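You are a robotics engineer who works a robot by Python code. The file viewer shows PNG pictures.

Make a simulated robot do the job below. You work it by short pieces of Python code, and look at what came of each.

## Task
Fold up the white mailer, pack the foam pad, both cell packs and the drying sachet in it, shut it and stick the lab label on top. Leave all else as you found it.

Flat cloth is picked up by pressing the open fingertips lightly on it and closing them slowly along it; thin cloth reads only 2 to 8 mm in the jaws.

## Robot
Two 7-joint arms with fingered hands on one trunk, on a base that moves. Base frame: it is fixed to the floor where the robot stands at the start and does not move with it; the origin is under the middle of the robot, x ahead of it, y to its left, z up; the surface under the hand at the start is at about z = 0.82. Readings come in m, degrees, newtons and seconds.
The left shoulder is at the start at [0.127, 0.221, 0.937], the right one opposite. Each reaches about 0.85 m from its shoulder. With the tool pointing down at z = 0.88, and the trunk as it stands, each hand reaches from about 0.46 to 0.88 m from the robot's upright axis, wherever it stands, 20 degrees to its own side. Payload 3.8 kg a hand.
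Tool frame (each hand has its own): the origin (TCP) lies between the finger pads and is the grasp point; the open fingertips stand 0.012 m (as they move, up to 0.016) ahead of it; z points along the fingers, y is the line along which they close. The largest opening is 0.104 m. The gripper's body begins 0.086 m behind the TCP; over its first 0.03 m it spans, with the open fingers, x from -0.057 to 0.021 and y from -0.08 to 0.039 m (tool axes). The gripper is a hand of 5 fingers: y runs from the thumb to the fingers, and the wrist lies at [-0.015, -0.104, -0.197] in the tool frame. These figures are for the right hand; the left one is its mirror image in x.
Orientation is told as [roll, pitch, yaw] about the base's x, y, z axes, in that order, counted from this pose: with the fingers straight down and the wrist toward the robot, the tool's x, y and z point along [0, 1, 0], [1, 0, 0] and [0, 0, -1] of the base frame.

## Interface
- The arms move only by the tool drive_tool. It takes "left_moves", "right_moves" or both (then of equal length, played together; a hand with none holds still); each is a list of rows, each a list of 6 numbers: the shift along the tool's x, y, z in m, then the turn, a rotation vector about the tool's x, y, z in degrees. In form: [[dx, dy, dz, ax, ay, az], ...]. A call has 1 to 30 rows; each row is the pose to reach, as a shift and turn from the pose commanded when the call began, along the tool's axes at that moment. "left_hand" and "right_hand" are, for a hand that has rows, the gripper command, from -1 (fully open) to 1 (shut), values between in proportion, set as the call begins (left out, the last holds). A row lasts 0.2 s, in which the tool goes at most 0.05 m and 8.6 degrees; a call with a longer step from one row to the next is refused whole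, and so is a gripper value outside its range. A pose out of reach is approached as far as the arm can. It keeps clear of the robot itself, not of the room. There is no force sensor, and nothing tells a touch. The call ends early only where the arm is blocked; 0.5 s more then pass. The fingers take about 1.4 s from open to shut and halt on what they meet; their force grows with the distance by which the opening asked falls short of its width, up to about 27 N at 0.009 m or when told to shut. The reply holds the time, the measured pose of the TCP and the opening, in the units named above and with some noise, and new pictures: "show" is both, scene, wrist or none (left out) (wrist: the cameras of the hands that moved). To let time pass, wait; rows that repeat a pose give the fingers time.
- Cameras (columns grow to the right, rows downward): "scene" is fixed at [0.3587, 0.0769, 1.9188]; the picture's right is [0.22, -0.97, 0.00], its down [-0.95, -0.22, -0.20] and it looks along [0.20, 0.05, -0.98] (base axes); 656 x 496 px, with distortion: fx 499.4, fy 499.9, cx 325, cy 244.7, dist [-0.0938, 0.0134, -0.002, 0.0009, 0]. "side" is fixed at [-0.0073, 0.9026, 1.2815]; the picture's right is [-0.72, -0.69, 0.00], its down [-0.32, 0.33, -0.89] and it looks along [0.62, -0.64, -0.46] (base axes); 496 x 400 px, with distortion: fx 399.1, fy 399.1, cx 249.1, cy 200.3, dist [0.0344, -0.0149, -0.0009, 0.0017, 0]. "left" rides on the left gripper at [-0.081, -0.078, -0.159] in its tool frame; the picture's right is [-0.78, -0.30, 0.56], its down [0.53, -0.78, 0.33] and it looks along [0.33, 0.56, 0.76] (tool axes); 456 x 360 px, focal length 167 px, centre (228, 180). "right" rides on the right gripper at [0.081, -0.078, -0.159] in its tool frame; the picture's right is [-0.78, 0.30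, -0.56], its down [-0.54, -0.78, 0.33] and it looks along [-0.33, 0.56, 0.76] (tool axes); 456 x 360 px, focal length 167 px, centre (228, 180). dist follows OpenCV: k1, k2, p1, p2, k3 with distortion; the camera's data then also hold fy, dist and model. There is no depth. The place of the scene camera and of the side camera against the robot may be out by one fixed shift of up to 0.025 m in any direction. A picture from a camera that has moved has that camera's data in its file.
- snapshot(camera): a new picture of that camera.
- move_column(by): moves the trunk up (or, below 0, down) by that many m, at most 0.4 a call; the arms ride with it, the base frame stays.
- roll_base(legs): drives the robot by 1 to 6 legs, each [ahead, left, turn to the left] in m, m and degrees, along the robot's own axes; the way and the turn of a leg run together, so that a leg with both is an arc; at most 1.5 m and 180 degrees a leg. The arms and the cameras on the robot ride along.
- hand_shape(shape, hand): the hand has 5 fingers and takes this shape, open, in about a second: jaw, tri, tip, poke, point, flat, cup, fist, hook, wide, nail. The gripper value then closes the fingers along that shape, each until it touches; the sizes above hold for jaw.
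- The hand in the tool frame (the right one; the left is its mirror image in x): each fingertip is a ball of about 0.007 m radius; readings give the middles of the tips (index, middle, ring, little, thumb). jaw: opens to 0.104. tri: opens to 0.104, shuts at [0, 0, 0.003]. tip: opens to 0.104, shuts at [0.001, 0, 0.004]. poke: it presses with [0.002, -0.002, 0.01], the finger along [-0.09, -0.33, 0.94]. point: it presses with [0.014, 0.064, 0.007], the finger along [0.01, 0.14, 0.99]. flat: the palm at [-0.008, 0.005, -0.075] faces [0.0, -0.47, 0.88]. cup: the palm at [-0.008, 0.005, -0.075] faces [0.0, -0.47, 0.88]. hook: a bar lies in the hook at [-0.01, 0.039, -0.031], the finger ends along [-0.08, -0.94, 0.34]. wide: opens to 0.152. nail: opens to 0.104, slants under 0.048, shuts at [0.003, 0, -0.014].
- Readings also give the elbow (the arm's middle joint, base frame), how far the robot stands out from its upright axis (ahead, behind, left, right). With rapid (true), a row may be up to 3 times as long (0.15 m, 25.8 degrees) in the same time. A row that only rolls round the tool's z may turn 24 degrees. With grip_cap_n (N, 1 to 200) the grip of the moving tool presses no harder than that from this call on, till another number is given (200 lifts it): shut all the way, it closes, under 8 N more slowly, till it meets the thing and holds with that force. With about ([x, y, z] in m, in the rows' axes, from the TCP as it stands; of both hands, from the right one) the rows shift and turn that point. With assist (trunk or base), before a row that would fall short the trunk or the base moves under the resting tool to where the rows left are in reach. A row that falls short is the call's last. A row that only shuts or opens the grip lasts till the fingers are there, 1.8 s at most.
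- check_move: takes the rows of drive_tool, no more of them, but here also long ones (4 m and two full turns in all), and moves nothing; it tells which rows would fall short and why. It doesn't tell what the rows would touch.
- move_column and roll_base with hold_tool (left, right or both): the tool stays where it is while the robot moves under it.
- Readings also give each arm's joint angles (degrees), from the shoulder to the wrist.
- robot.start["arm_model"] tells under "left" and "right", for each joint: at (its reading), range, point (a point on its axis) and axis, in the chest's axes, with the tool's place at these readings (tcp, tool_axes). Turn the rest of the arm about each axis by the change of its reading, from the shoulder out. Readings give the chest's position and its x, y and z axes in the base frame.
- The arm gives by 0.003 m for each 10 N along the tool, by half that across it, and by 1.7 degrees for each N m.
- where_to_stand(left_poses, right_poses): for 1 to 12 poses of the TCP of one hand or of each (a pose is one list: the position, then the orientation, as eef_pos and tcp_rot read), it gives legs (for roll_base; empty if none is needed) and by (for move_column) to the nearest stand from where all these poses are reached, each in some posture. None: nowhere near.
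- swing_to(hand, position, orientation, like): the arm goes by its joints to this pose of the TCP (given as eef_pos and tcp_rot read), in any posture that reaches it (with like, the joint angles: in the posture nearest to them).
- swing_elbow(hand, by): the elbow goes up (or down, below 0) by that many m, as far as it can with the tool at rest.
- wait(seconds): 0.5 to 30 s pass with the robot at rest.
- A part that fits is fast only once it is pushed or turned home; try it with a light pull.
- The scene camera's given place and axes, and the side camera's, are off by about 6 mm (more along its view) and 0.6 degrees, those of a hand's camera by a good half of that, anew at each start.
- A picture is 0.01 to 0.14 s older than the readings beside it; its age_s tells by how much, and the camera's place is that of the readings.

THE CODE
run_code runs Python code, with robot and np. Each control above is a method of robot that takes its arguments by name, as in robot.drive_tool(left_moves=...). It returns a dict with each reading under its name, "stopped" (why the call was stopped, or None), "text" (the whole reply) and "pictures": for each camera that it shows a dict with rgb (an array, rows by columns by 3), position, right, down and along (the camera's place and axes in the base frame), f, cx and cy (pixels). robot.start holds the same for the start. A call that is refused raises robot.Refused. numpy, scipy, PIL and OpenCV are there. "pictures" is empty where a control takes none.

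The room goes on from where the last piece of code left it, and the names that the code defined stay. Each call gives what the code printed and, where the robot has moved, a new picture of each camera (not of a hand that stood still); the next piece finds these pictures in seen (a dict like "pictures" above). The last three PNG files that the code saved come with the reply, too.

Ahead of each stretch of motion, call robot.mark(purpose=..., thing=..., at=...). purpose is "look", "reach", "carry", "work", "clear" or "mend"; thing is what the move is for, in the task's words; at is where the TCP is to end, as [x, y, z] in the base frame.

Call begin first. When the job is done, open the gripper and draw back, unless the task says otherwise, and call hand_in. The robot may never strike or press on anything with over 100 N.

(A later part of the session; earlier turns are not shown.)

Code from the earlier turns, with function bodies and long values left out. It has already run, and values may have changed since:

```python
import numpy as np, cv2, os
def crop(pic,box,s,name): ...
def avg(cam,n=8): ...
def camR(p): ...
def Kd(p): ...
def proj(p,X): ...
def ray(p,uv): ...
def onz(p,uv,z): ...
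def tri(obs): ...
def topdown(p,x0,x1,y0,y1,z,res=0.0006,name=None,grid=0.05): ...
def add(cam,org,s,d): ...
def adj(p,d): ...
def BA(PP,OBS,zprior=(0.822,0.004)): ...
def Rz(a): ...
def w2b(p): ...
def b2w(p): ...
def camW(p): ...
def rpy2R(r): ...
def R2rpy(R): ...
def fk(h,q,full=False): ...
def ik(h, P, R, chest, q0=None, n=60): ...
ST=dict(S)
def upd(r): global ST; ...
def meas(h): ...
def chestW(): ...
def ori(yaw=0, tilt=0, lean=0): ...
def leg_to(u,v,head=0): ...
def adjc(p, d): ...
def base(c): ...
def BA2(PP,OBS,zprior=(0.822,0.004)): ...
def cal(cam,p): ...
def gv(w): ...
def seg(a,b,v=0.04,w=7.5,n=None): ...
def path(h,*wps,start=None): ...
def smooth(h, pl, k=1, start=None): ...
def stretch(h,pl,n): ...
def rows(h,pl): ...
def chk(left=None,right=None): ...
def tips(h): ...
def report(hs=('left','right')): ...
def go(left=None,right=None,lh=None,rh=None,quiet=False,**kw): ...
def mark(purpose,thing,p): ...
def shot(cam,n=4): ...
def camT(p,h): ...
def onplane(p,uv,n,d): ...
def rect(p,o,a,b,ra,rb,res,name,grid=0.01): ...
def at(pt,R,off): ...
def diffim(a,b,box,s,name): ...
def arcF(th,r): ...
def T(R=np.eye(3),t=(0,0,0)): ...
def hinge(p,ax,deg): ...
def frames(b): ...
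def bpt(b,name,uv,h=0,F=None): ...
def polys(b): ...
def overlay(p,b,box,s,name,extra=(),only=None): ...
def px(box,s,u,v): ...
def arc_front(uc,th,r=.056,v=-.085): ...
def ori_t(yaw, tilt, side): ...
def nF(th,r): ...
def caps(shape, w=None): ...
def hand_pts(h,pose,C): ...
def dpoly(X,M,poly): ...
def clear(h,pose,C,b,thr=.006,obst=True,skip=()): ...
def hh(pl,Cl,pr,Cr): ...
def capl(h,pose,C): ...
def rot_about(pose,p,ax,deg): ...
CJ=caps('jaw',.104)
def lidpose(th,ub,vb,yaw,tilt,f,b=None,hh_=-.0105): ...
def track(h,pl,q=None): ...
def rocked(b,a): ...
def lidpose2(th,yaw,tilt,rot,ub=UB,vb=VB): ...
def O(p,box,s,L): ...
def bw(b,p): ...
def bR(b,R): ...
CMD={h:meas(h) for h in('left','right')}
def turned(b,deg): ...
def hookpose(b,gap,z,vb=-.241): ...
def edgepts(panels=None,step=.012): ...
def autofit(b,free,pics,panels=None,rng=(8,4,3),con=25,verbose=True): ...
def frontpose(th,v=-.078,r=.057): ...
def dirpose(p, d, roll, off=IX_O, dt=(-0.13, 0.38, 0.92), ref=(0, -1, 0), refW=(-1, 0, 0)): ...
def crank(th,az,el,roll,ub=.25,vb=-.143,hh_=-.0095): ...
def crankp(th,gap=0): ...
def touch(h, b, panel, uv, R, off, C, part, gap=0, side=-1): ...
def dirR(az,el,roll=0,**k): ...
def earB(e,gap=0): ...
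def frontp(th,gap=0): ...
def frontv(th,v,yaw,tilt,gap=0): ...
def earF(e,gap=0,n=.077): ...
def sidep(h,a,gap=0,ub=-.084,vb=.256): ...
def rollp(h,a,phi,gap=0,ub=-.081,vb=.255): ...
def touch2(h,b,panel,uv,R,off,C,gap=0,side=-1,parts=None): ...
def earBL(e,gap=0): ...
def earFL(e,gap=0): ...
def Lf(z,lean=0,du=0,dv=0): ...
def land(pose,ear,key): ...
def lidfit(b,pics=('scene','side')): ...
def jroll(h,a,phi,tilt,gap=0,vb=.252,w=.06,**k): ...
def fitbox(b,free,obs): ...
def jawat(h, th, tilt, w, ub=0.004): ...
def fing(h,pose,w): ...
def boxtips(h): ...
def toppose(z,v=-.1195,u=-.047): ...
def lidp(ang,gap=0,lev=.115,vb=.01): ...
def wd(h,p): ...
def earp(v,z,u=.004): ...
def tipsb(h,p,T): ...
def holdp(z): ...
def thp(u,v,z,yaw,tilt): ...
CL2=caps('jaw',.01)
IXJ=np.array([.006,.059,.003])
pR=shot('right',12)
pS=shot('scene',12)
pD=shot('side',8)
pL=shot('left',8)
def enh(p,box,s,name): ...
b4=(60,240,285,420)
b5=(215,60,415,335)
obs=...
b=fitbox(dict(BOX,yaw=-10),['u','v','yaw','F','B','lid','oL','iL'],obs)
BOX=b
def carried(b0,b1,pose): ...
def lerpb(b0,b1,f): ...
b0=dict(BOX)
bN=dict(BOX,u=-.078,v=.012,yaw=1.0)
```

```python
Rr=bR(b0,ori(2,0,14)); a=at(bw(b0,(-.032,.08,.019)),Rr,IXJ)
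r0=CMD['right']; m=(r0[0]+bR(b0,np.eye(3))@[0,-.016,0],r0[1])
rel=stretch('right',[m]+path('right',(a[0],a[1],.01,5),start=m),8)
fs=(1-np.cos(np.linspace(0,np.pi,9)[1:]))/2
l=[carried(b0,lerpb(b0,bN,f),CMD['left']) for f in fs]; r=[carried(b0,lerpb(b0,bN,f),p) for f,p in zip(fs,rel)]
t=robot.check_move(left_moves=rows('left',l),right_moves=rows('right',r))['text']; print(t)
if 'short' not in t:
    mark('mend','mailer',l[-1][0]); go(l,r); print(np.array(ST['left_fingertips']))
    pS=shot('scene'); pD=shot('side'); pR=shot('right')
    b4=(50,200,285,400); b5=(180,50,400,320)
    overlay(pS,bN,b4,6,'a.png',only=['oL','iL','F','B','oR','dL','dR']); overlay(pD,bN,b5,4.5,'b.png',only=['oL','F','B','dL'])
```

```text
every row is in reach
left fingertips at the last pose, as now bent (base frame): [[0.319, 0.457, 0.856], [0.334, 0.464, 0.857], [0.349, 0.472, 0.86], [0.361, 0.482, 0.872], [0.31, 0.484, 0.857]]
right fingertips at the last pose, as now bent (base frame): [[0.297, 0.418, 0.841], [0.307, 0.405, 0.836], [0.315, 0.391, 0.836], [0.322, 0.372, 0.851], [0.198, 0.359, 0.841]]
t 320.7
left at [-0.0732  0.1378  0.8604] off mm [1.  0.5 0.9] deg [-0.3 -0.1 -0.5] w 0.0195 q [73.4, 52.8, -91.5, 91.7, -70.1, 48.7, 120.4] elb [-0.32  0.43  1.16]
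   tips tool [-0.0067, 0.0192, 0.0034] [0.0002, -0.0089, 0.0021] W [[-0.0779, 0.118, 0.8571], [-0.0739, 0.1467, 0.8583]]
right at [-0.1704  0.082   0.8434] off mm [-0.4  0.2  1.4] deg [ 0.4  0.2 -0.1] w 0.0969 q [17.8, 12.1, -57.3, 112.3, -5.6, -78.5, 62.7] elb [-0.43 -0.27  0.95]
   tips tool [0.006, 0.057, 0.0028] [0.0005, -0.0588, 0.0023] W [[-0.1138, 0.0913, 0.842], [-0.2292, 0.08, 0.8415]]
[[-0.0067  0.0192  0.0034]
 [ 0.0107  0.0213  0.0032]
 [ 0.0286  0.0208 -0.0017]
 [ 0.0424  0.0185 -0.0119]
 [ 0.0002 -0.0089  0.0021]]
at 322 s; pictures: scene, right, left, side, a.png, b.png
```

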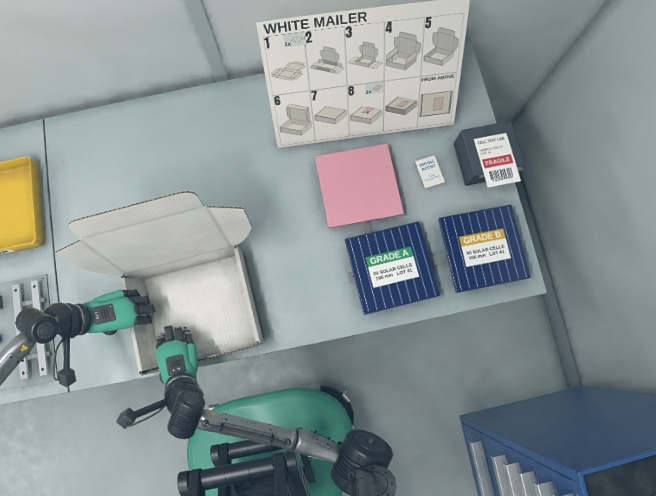

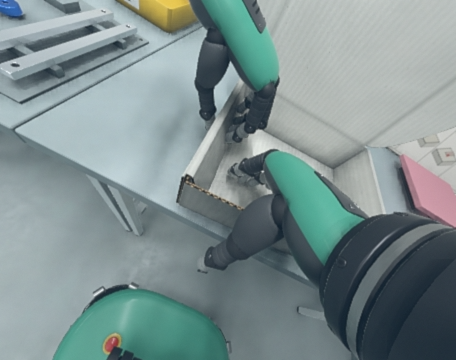

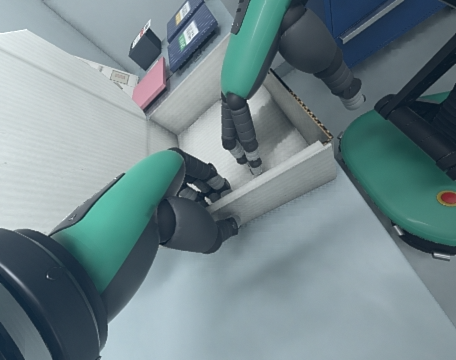

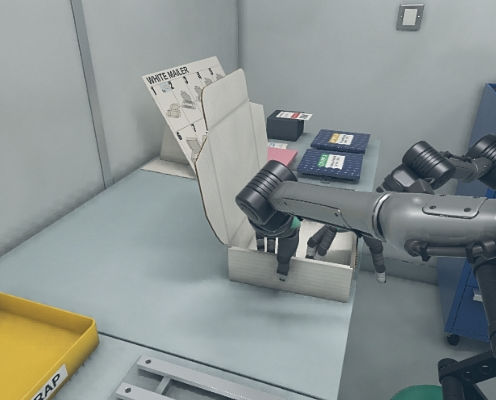

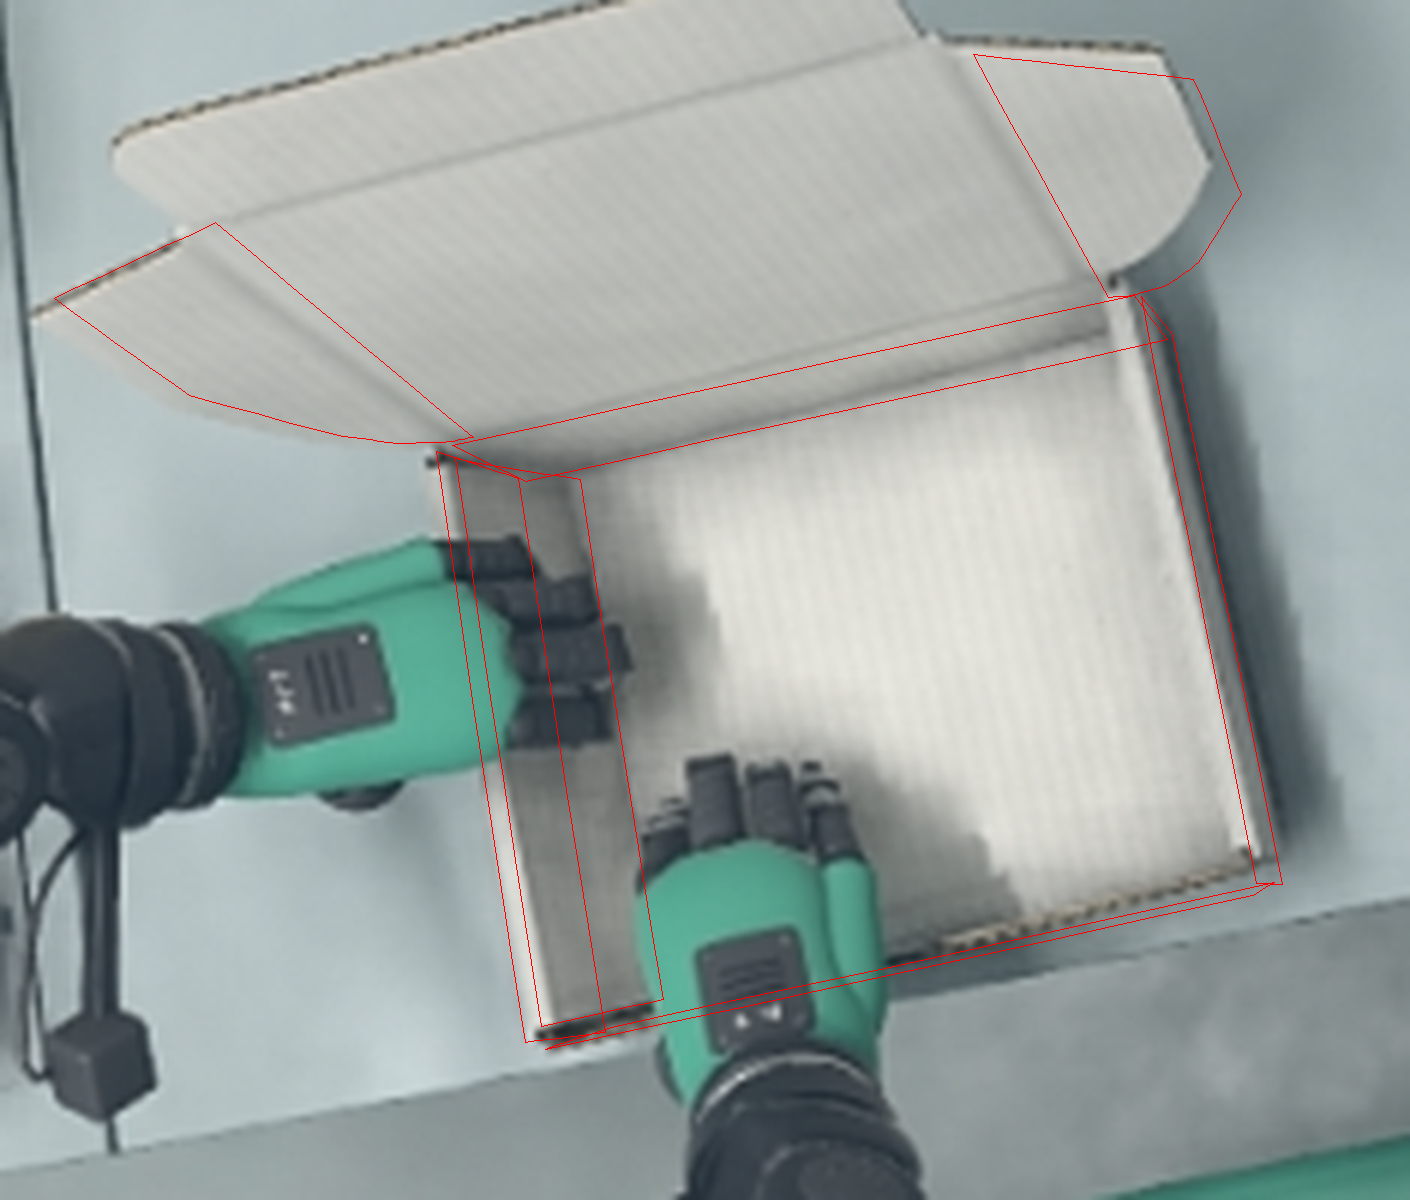

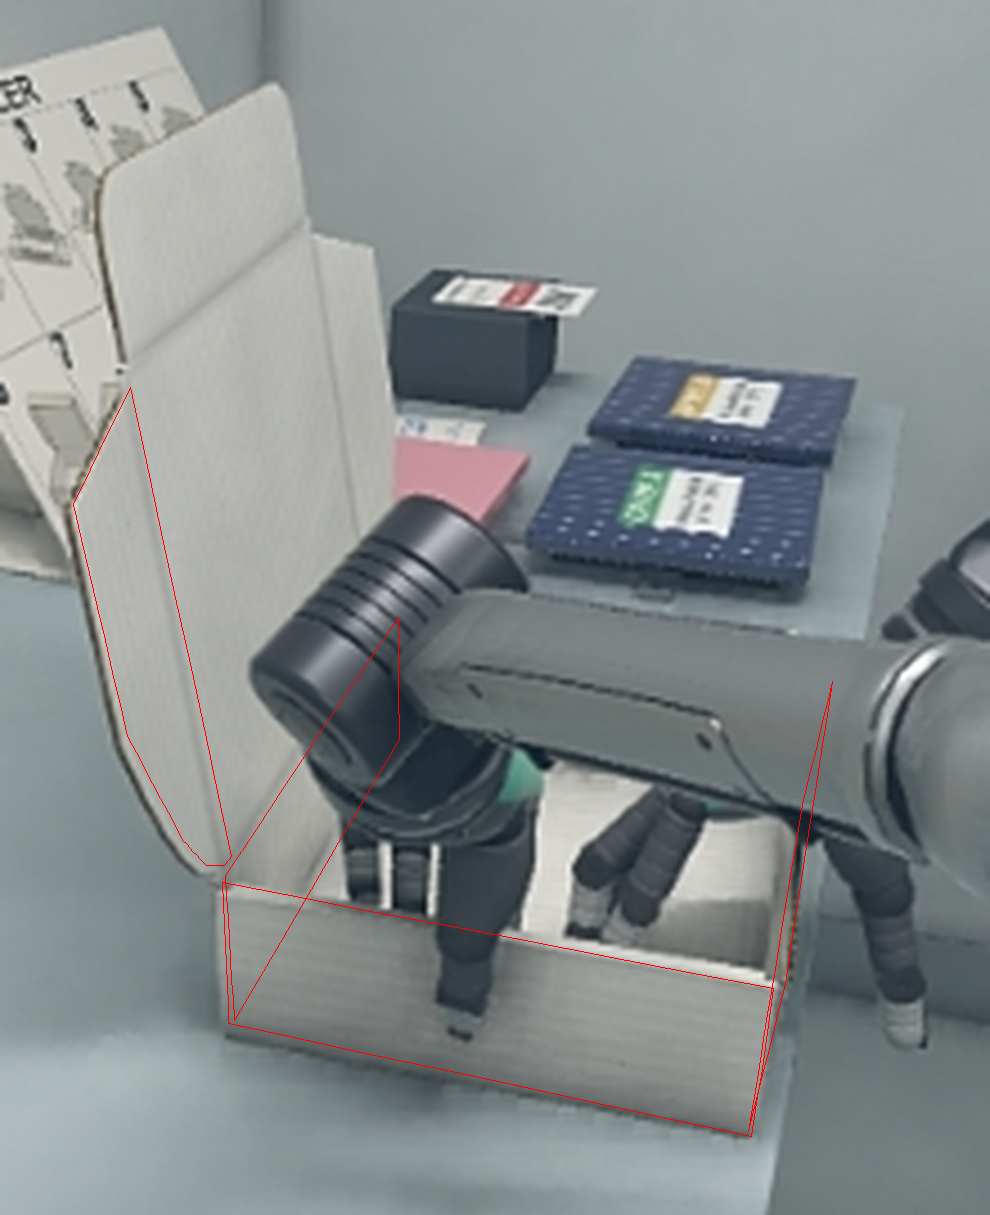

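```python
BOX=dict(bN,u=-.0745,v=.015,yaw=2.7)
Rr=bR(BOX,ori(1,0,14))
push=[at(bw(BOX,(-.033,v,z)),Rr,IXJ) for v,z in((.088,.018),(.095,.018),(.101,.018),(.106,.018),(.111,.0185),(.115,.019))]
mark('work','mailer left inner wall',push[-1][0])
go(None,push); report(('left',)); print(np.array(ST['left_fingertips'])); print(boxtips('left'),boxtips('right')[0])
pS=shot('scene'); pR=shot('right')
overlay(pS,BOX,b4,6,'a.png',only=['oL','iL','F','B','oR','dL','dR']); crop(pR,(160,80,320,240),7,'c.png')
```

```text
t 323.2
right at [-0.1685  0.1147  0.841 ] off mm [ 2.8 -3.3 -1. ] deg [-0.2  0.2 -1. ] w 0.097 q [19.1, 6.2, -59.5, 106.8, -8.8, -79.5, 63.9] elb [-0.42 -0.24  0.95]
   tips tool [0.0016, 0.0564, 0.0037] [0.0005, -0.0588, 0.0023] W [[-0.1123, 0.1198, 0.8376], [-0.2273, 0.1129, 0.8391]]
left at [-0.0708  0.1405  0.8594] off mm [ 3.5  3.1 -0.1] deg [-0.1 -0.4  0.3] w 0.0177 q [73.4, 53.2, -91.6, 91.9, -70.5, 48.3, 120.9] elb [-0.33  0.43  1.16]
   tips tool [-0.0062, 0.0146, 0.0028] [0.0012, -0.009, 0.0015] W [[-0.0752, 0.1252, 0.8566], [-0.0706, 0.1495, 0.8579]]
[[-0.0062  0.0146  0.0028]
 [ 0.0107  0.0173  0.0026]
 [ 0.0278  0.0189 -0.0004]
 [ 0.0424  0.0185 -0.0119]
 [ 0.0012 -0.009   0.0015]]
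[[0.0045 0.1101 0.0351]
 [0.0215 0.1086 0.0354]
 [0.0387 0.1082 0.0385]
 [0.0531 0.1097 0.0501]
 [0.0102 0.1342 0.0364]] [-0.0328  0.1064  0.0161]
at 324 s; pictures: scene, right, left, side, a.png, c.png
```

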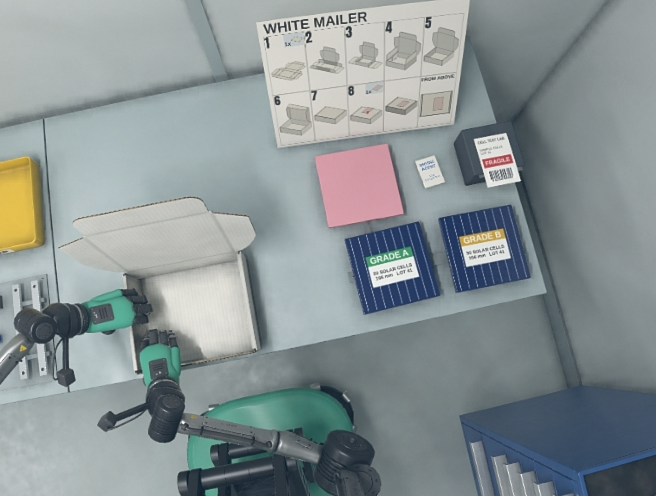

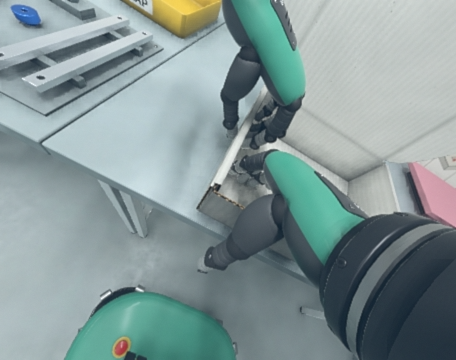

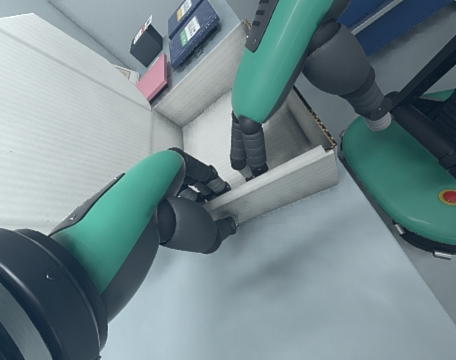

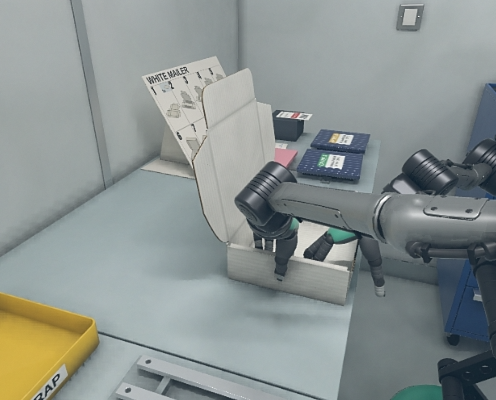

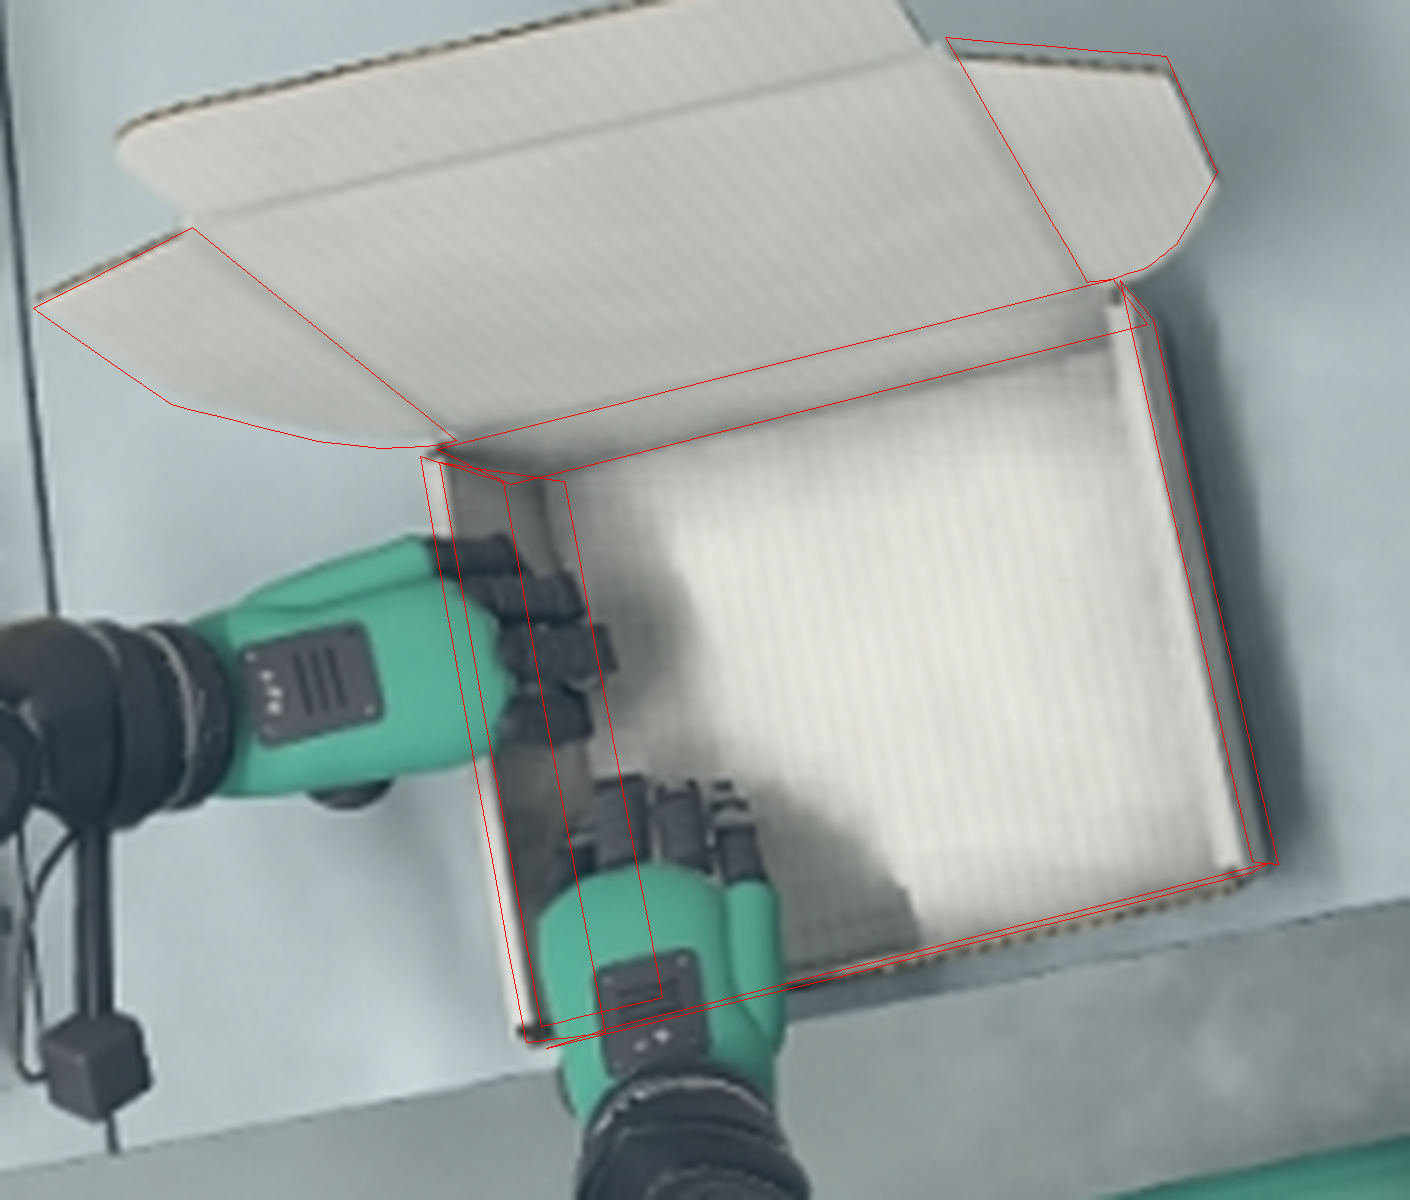

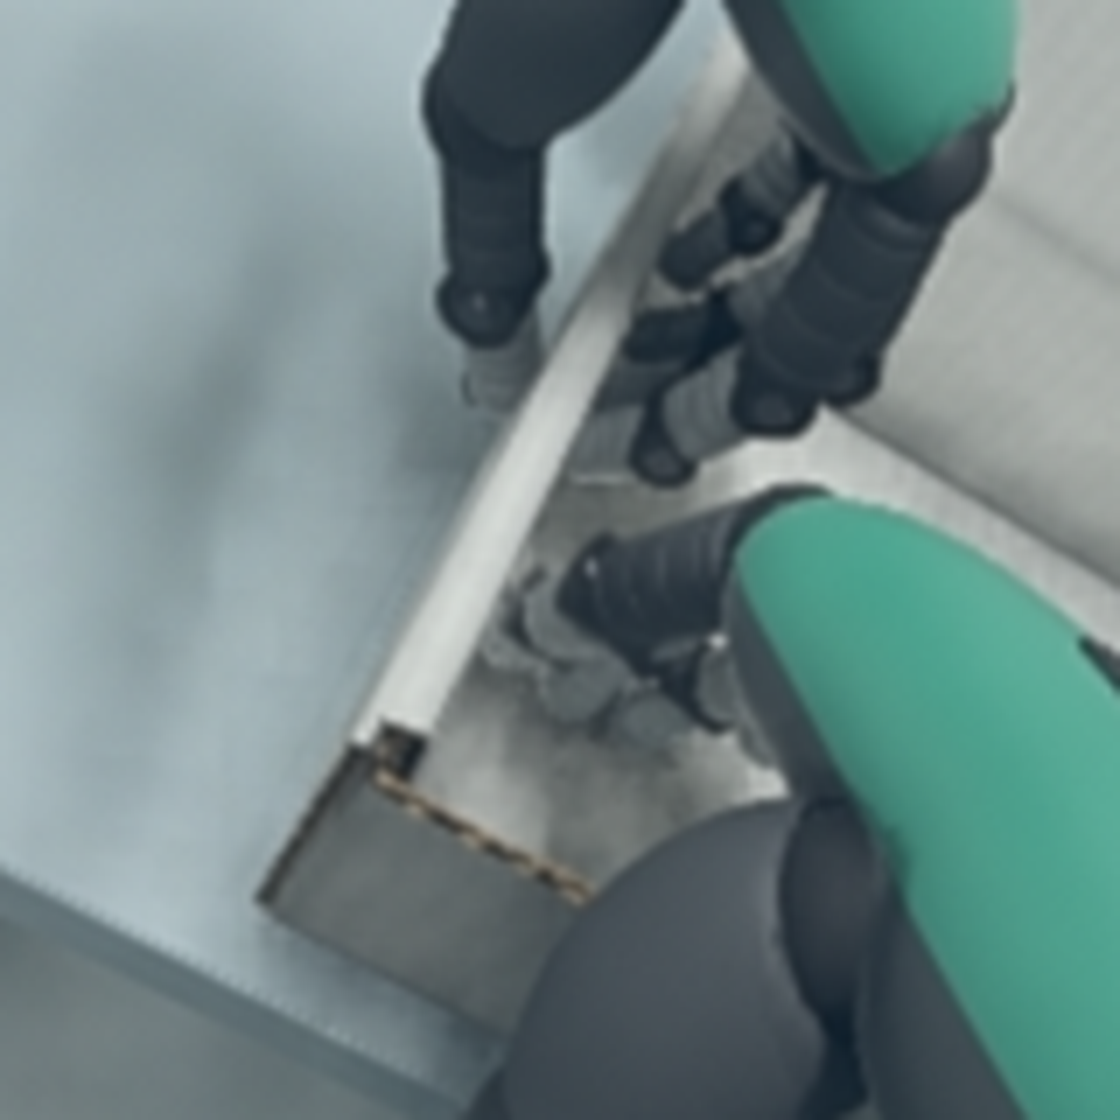

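```python
push=[at(bw(BOX,(-.034,v,z)),Rr,IXJ) for v,z in((.1185,.020),(.122,.0205),(.124,.021))]
mark('work','mailer left inner wall',push[-1][0])
go(None,push+[push[-1]]); report(('left',)); print(np.array(ST['left_fingertips'])); print(boxtips('left'),boxtips('right')[0])
pS=shot('scene'); pR=shot('right')
overlay(pS,dict(BOX,oL=90,iL=90),b4,6,'a.png',only=['iL','F','B','oR','dL','dR']); crop(pR,(160,80,320,240),7,'c.png')
```

```text
t 325.1
right at [-0.1714  0.1227  0.8422] off mm [ 1.4 -4.2 -1.8] deg [-0.3  0.4 -1.3] w 0.0953 q [19.3, 4.6, -60.0, 105.7, -9.6, -80.2, 64.3] elb [-0.42 -0.23  0.95]
   tips tool [0.0044, 0.0596, 0.0023] [-0.0001, -0.0594, 0.0007] W [[-0.1121, 0.13, 0.8406], [-0.2308, 0.1203, 0.8419]]
left at [-0.072   0.1412  0.8589] off mm [ 2.3  3.8 -0.6] deg [ 0.2 -0.3 -0.1] w 0.0149 q [73.5, 53.1, -91.6, 91.7, -70.5, 48.7, 120.6] elb [-0.32  0.43  1.16]
   tips tool [-0.0057, 0.0123, 0.0015] [0.0008, -0.0058, 0.0008] W [[-0.0763, 0.1284, 0.8573], [-0.0718, 0.1471, 0.8581]]
[[-0.0057  0.0123  0.0015]
 [ 0.0105  0.0148  0.0023]
 [ 0.028   0.018  -0.0012]
 [ 0.0424  0.0185 -0.0119]
 [ 0.0008 -0.0058  0.0008]]
[[0.0036 0.1133 0.0358]
 [0.0199 0.1119 0.0351]
 [0.0375 0.1098 0.0387]
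 [0.0519 0.1101 0.0495]
 [0.0089 0.1318 0.0366]] [-0.0321  0.1167  0.0191]
at 326 s; pictures: scene, right, left, side, a.png, c.png
```

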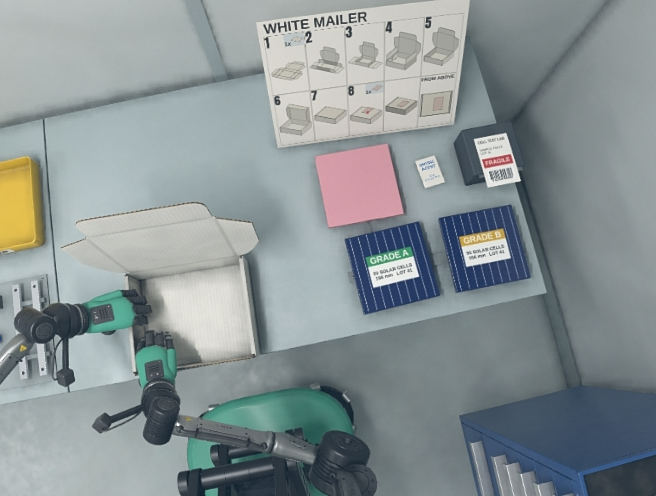

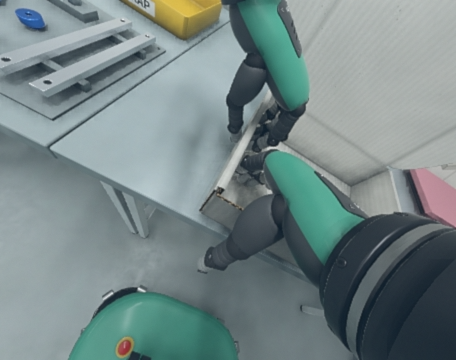

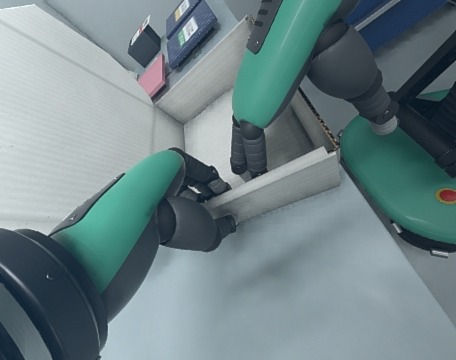

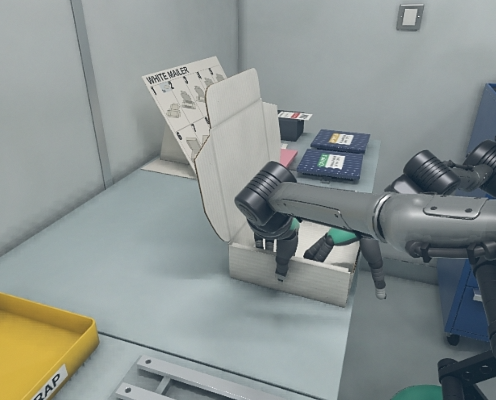

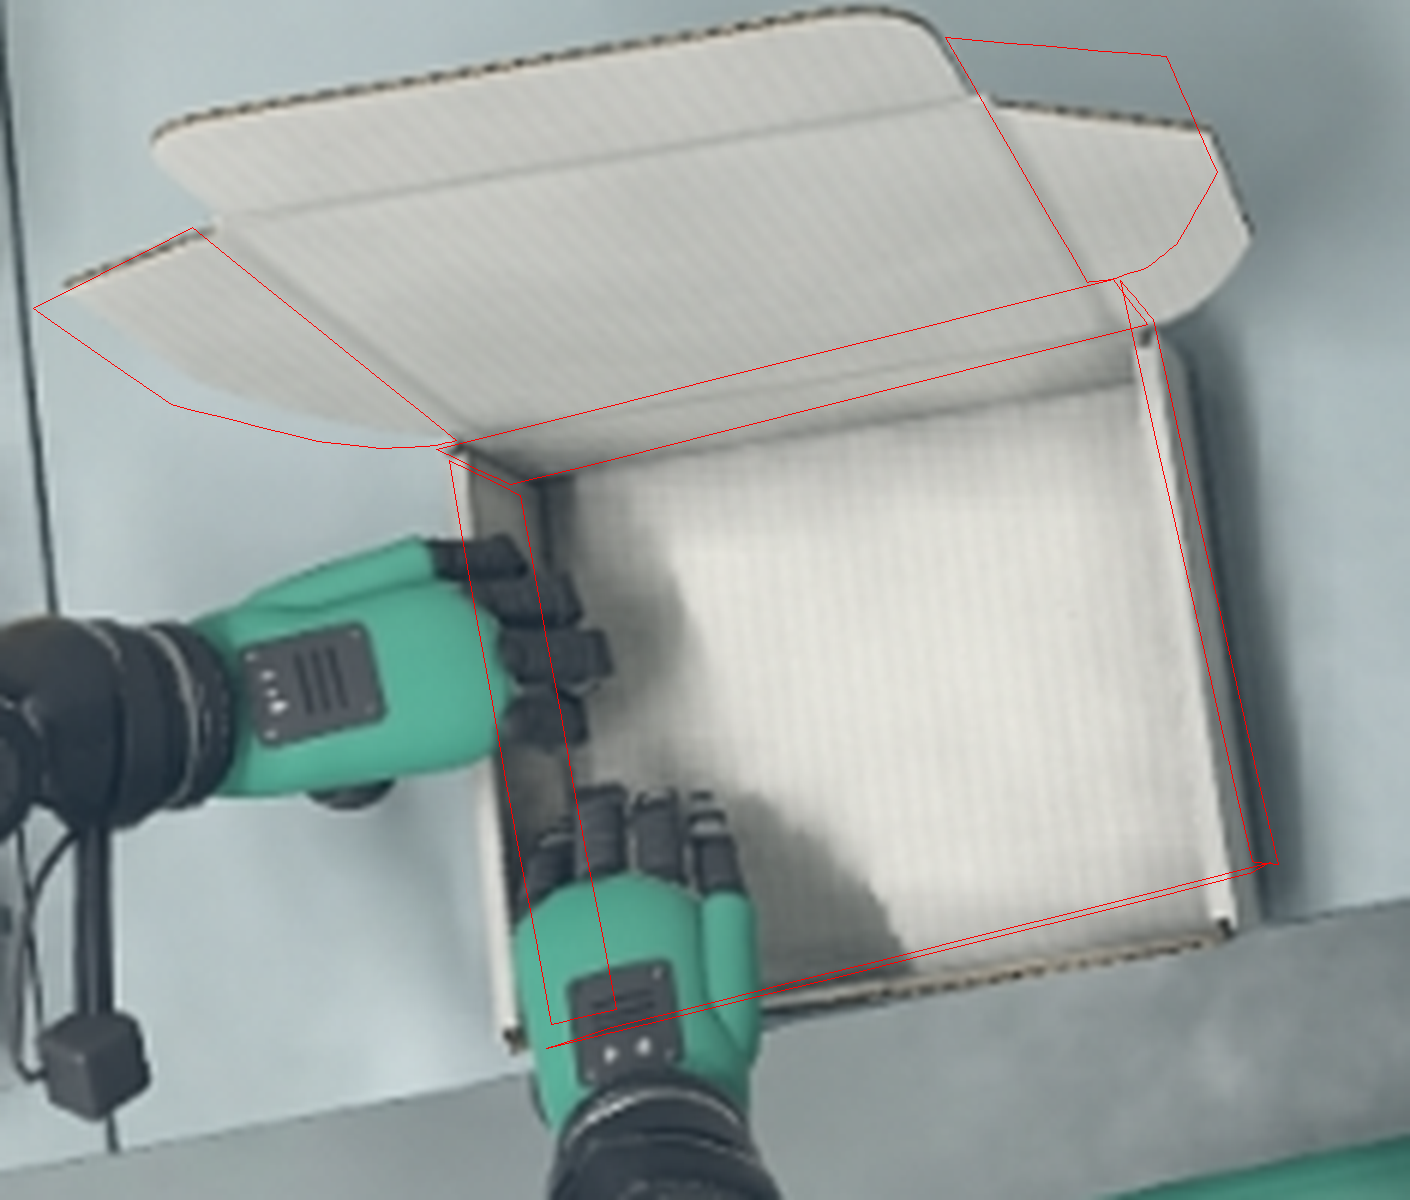

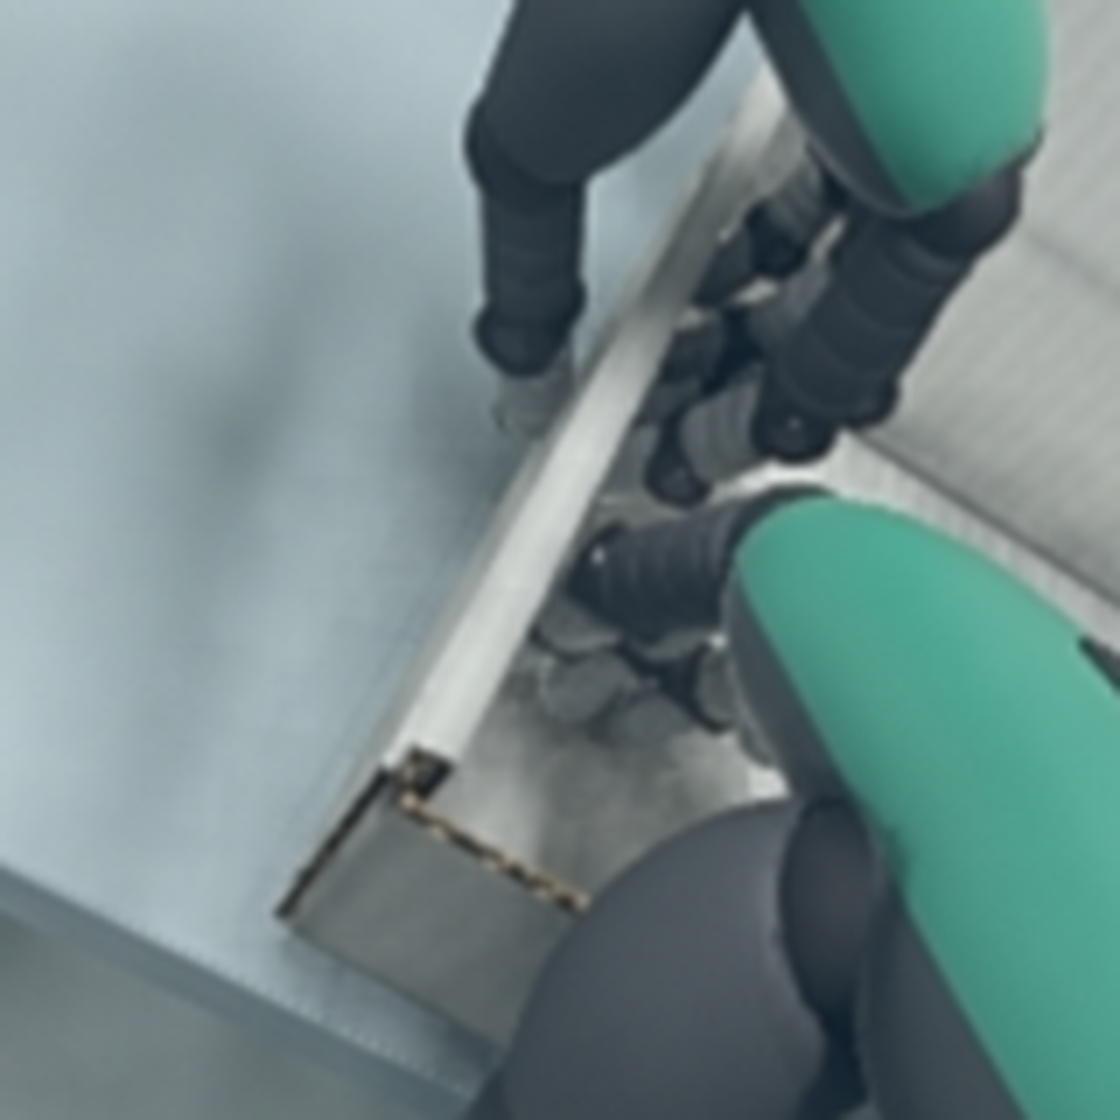

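```python
BOX=dict(BOX,oL=90,sL=90,iL=90,yaw=0.5,u=-.079,v=.017)
r0=CMD['right']; Rt=bR(BOX,ori(8,-8,5))
w1=at(bw(BOX,(-.038,.098,.03)),r0[1],IXJ); w2=at(bw(BOX,(-.05,.10,.075)),bR(BOX,ori(6,-6,9)),IXJ); top=at(bw(BOX,(-.052,.119,.094)),Rt,IXJ)
pl=smooth('right',path('right',(w1[0],w1[1],.014,6),(w2[0],w2[1],.024,6),(w2[0]+[0,.004,.016],Rt,.02,6),(top[0],top[1],.02,6)),1)
for p in pl: print(clear('right',p,CJ,BOX,.008,obst=False),hh(meas('left'),CL2,p,CJ))
print(hh(meas('left'),CL2,(top[0]-[0,0,.022],Rt),CJ))
mark('reach','mailer left inner wall',top[0])
go(None,pl); report(('left',)); print(np.array(ST['left_fingertips'])); print(boxtips('left'),boxtips('right')[0])
pS=shot('scene'); pR=shot('right'); pL=shot('left')
overlay(pS,BOX,b4,6,'a.png',only=['sL','F','B','oR','dL','dR']); overlay(pR,BOX,(140,100,300,260),7,'c.png',only=['sL','F'])
```

```text
{'index/eFL': 6, 'index/sL': 7, 'index/iL': 0} (14, 'index', 'middle')
{} (18, 'index', 'middle')
{} (20, 'index', 'middle')
{} (21, 'index', 'middle')
{} (20, 'palm', 'middle')
{} (19, 'palm', 'middle')
{} (19, 'palm', 'middle')
(16, 'palm', 'middle')
t 327.6
right at [-0.1862  0.1201  0.9263] off mm [ 2.2 -0.   0.2] deg [ 0.1  0.2 -0.1] w 0.0969 q [30.9, -2.1, -58.6, 109.2, 2.8, -103.2, 54.1] elb [-0.37 -0.19  0.98]
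   tips tool [0.0062, 0.0573, 0.0025] [0.0, -0.059, 0.0011] W [[-0.1314, 0.1353, 0.9163], [-0.244, 0.1109, 0.9335]]
left at [-0.0734  0.1372  0.8594] off mm [ 0.9 -0.1 -0.1] deg [-0.1 -0.1 -0.1] w 0.0131 q [73.3, 52.8, -91.6, 91.8, -70.3, 48.3, 120.8] elb [-0.32  0.43  1.16]
   tips tool [-0.0056, 0.0138, 0.0033] [-0.0007, -0.0033, 0.0011] W [[-0.0774, 0.1229, 0.8561], [-0.0744, 0.1404, 0.8583]]
[[-0.0056  0.0138  0.0033]
 [ 0.0113  0.0166  0.0018]
 [ 0.0283  0.0161 -0.0011]
 [ 0.0424  0.0153 -0.0127]
 [-0.0007 -0.0033  0.0011]]
[[0.0025 0.1059 0.0346]
 [0.0196 0.1048 0.0361]
 [0.0365 0.107  0.0391]
 [0.0504 0.1093 0.0507]
 [0.0057 0.1234 0.0368]] [-0.0514  0.1188  0.0948]
at 328 s; pictures: scene, right, left, side, a.png, c.png
```

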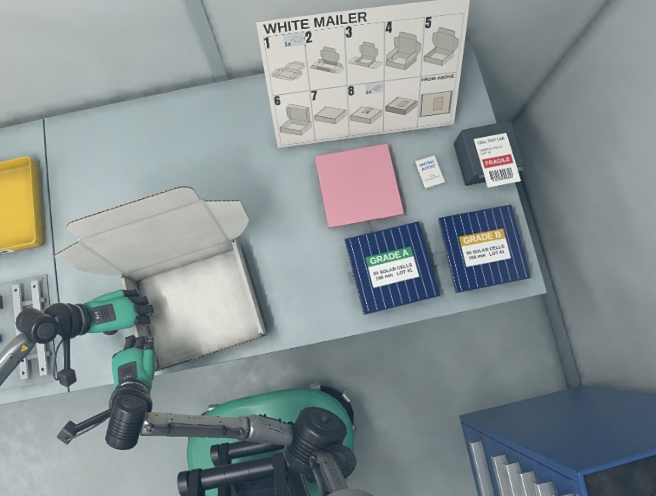

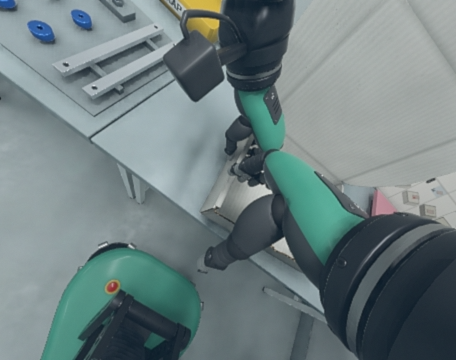

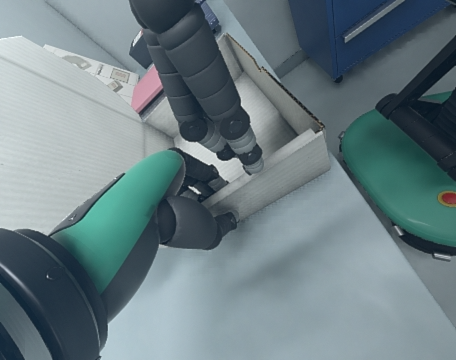

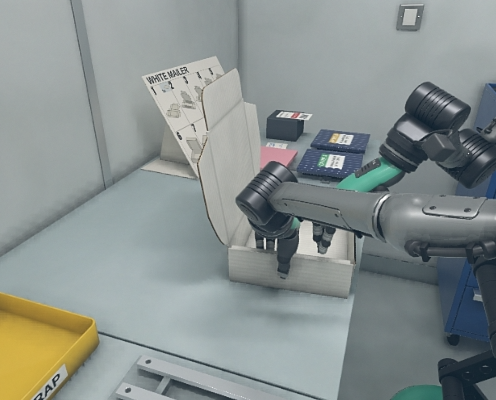

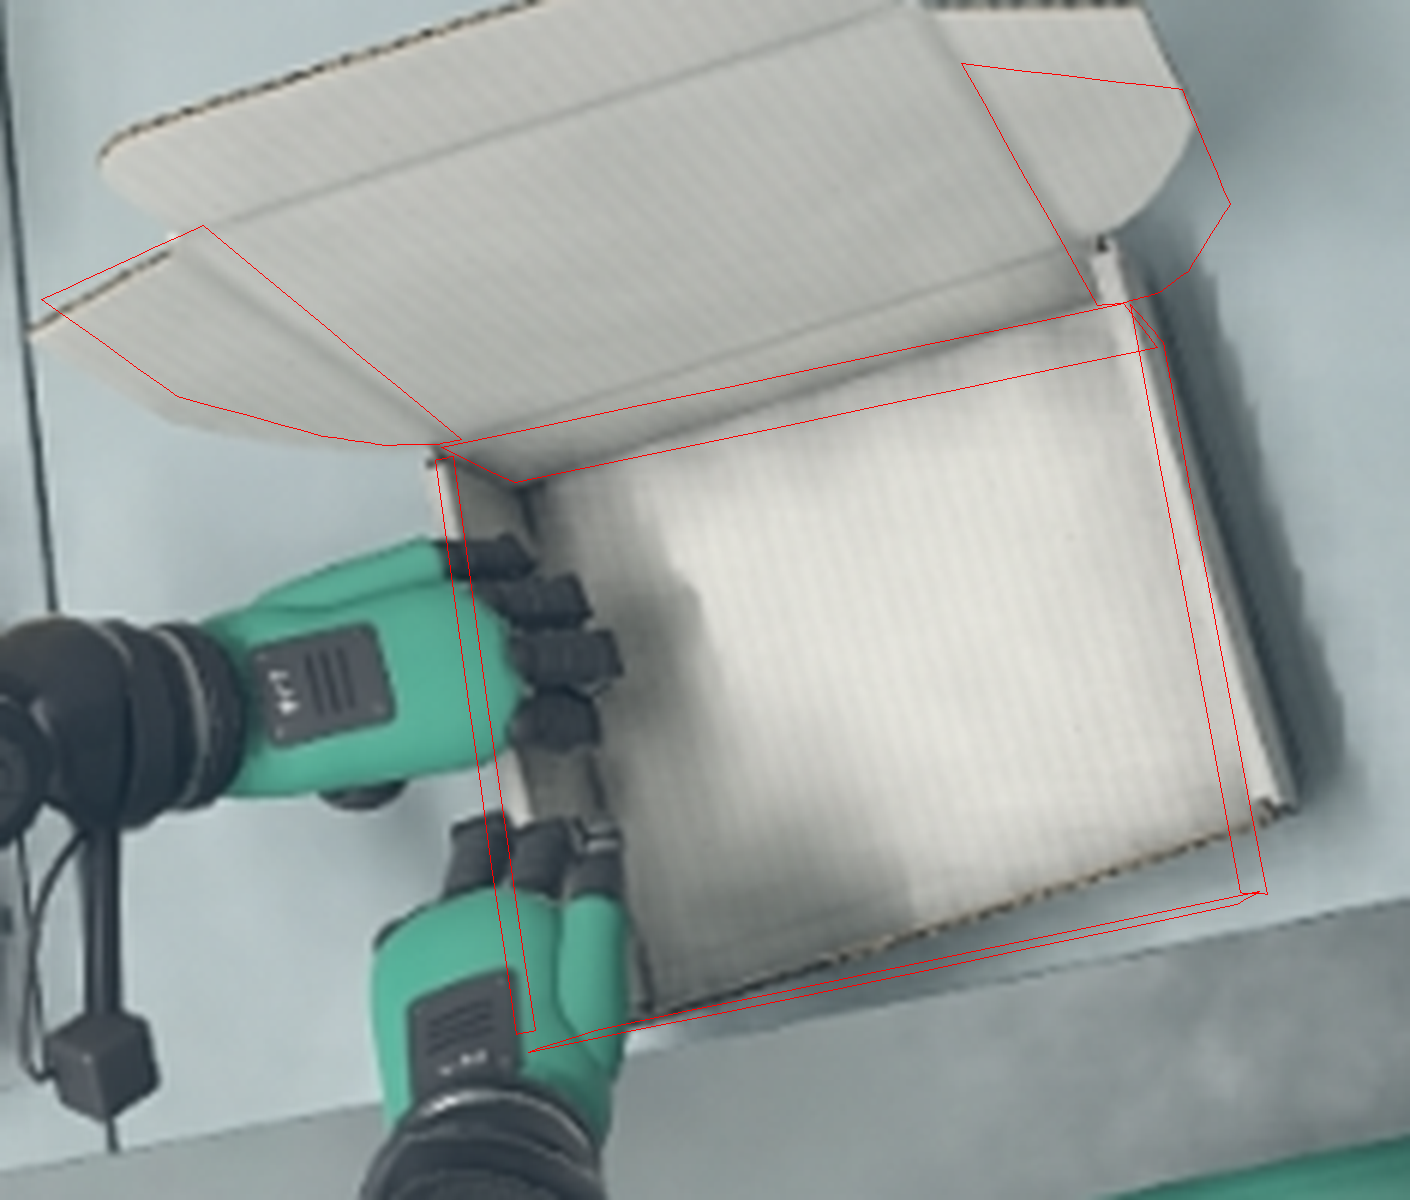

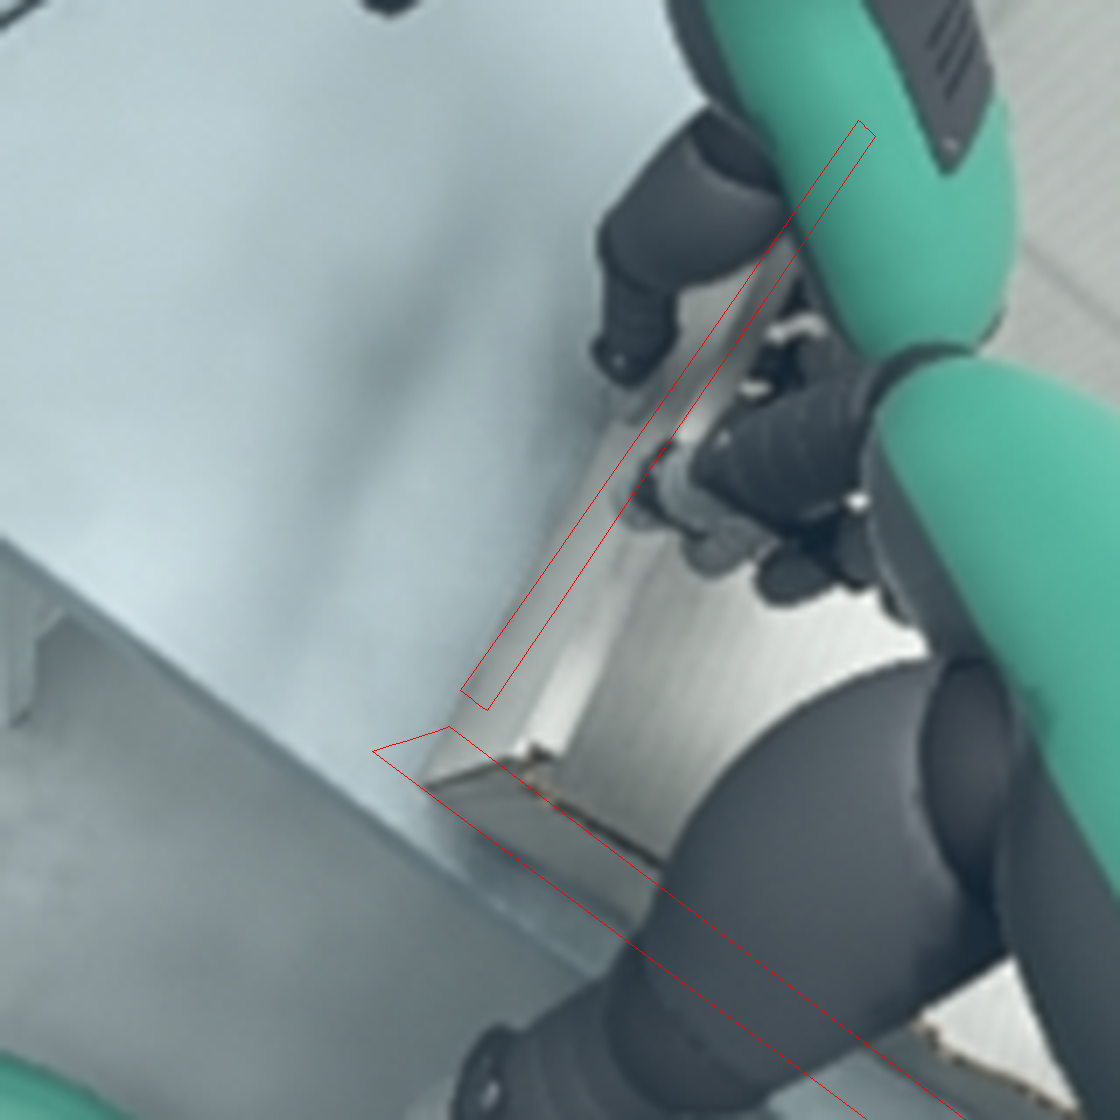

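```python
pS=shot('scene'); pD=shot('side'); pR=shot('right')
b4=(50,180,285,400); crop(pS,b4,6,'a.png'); crop(pD,b5,4.5,'b.png')
```

```text
at 331 s; pictures: a.png, b.png
```

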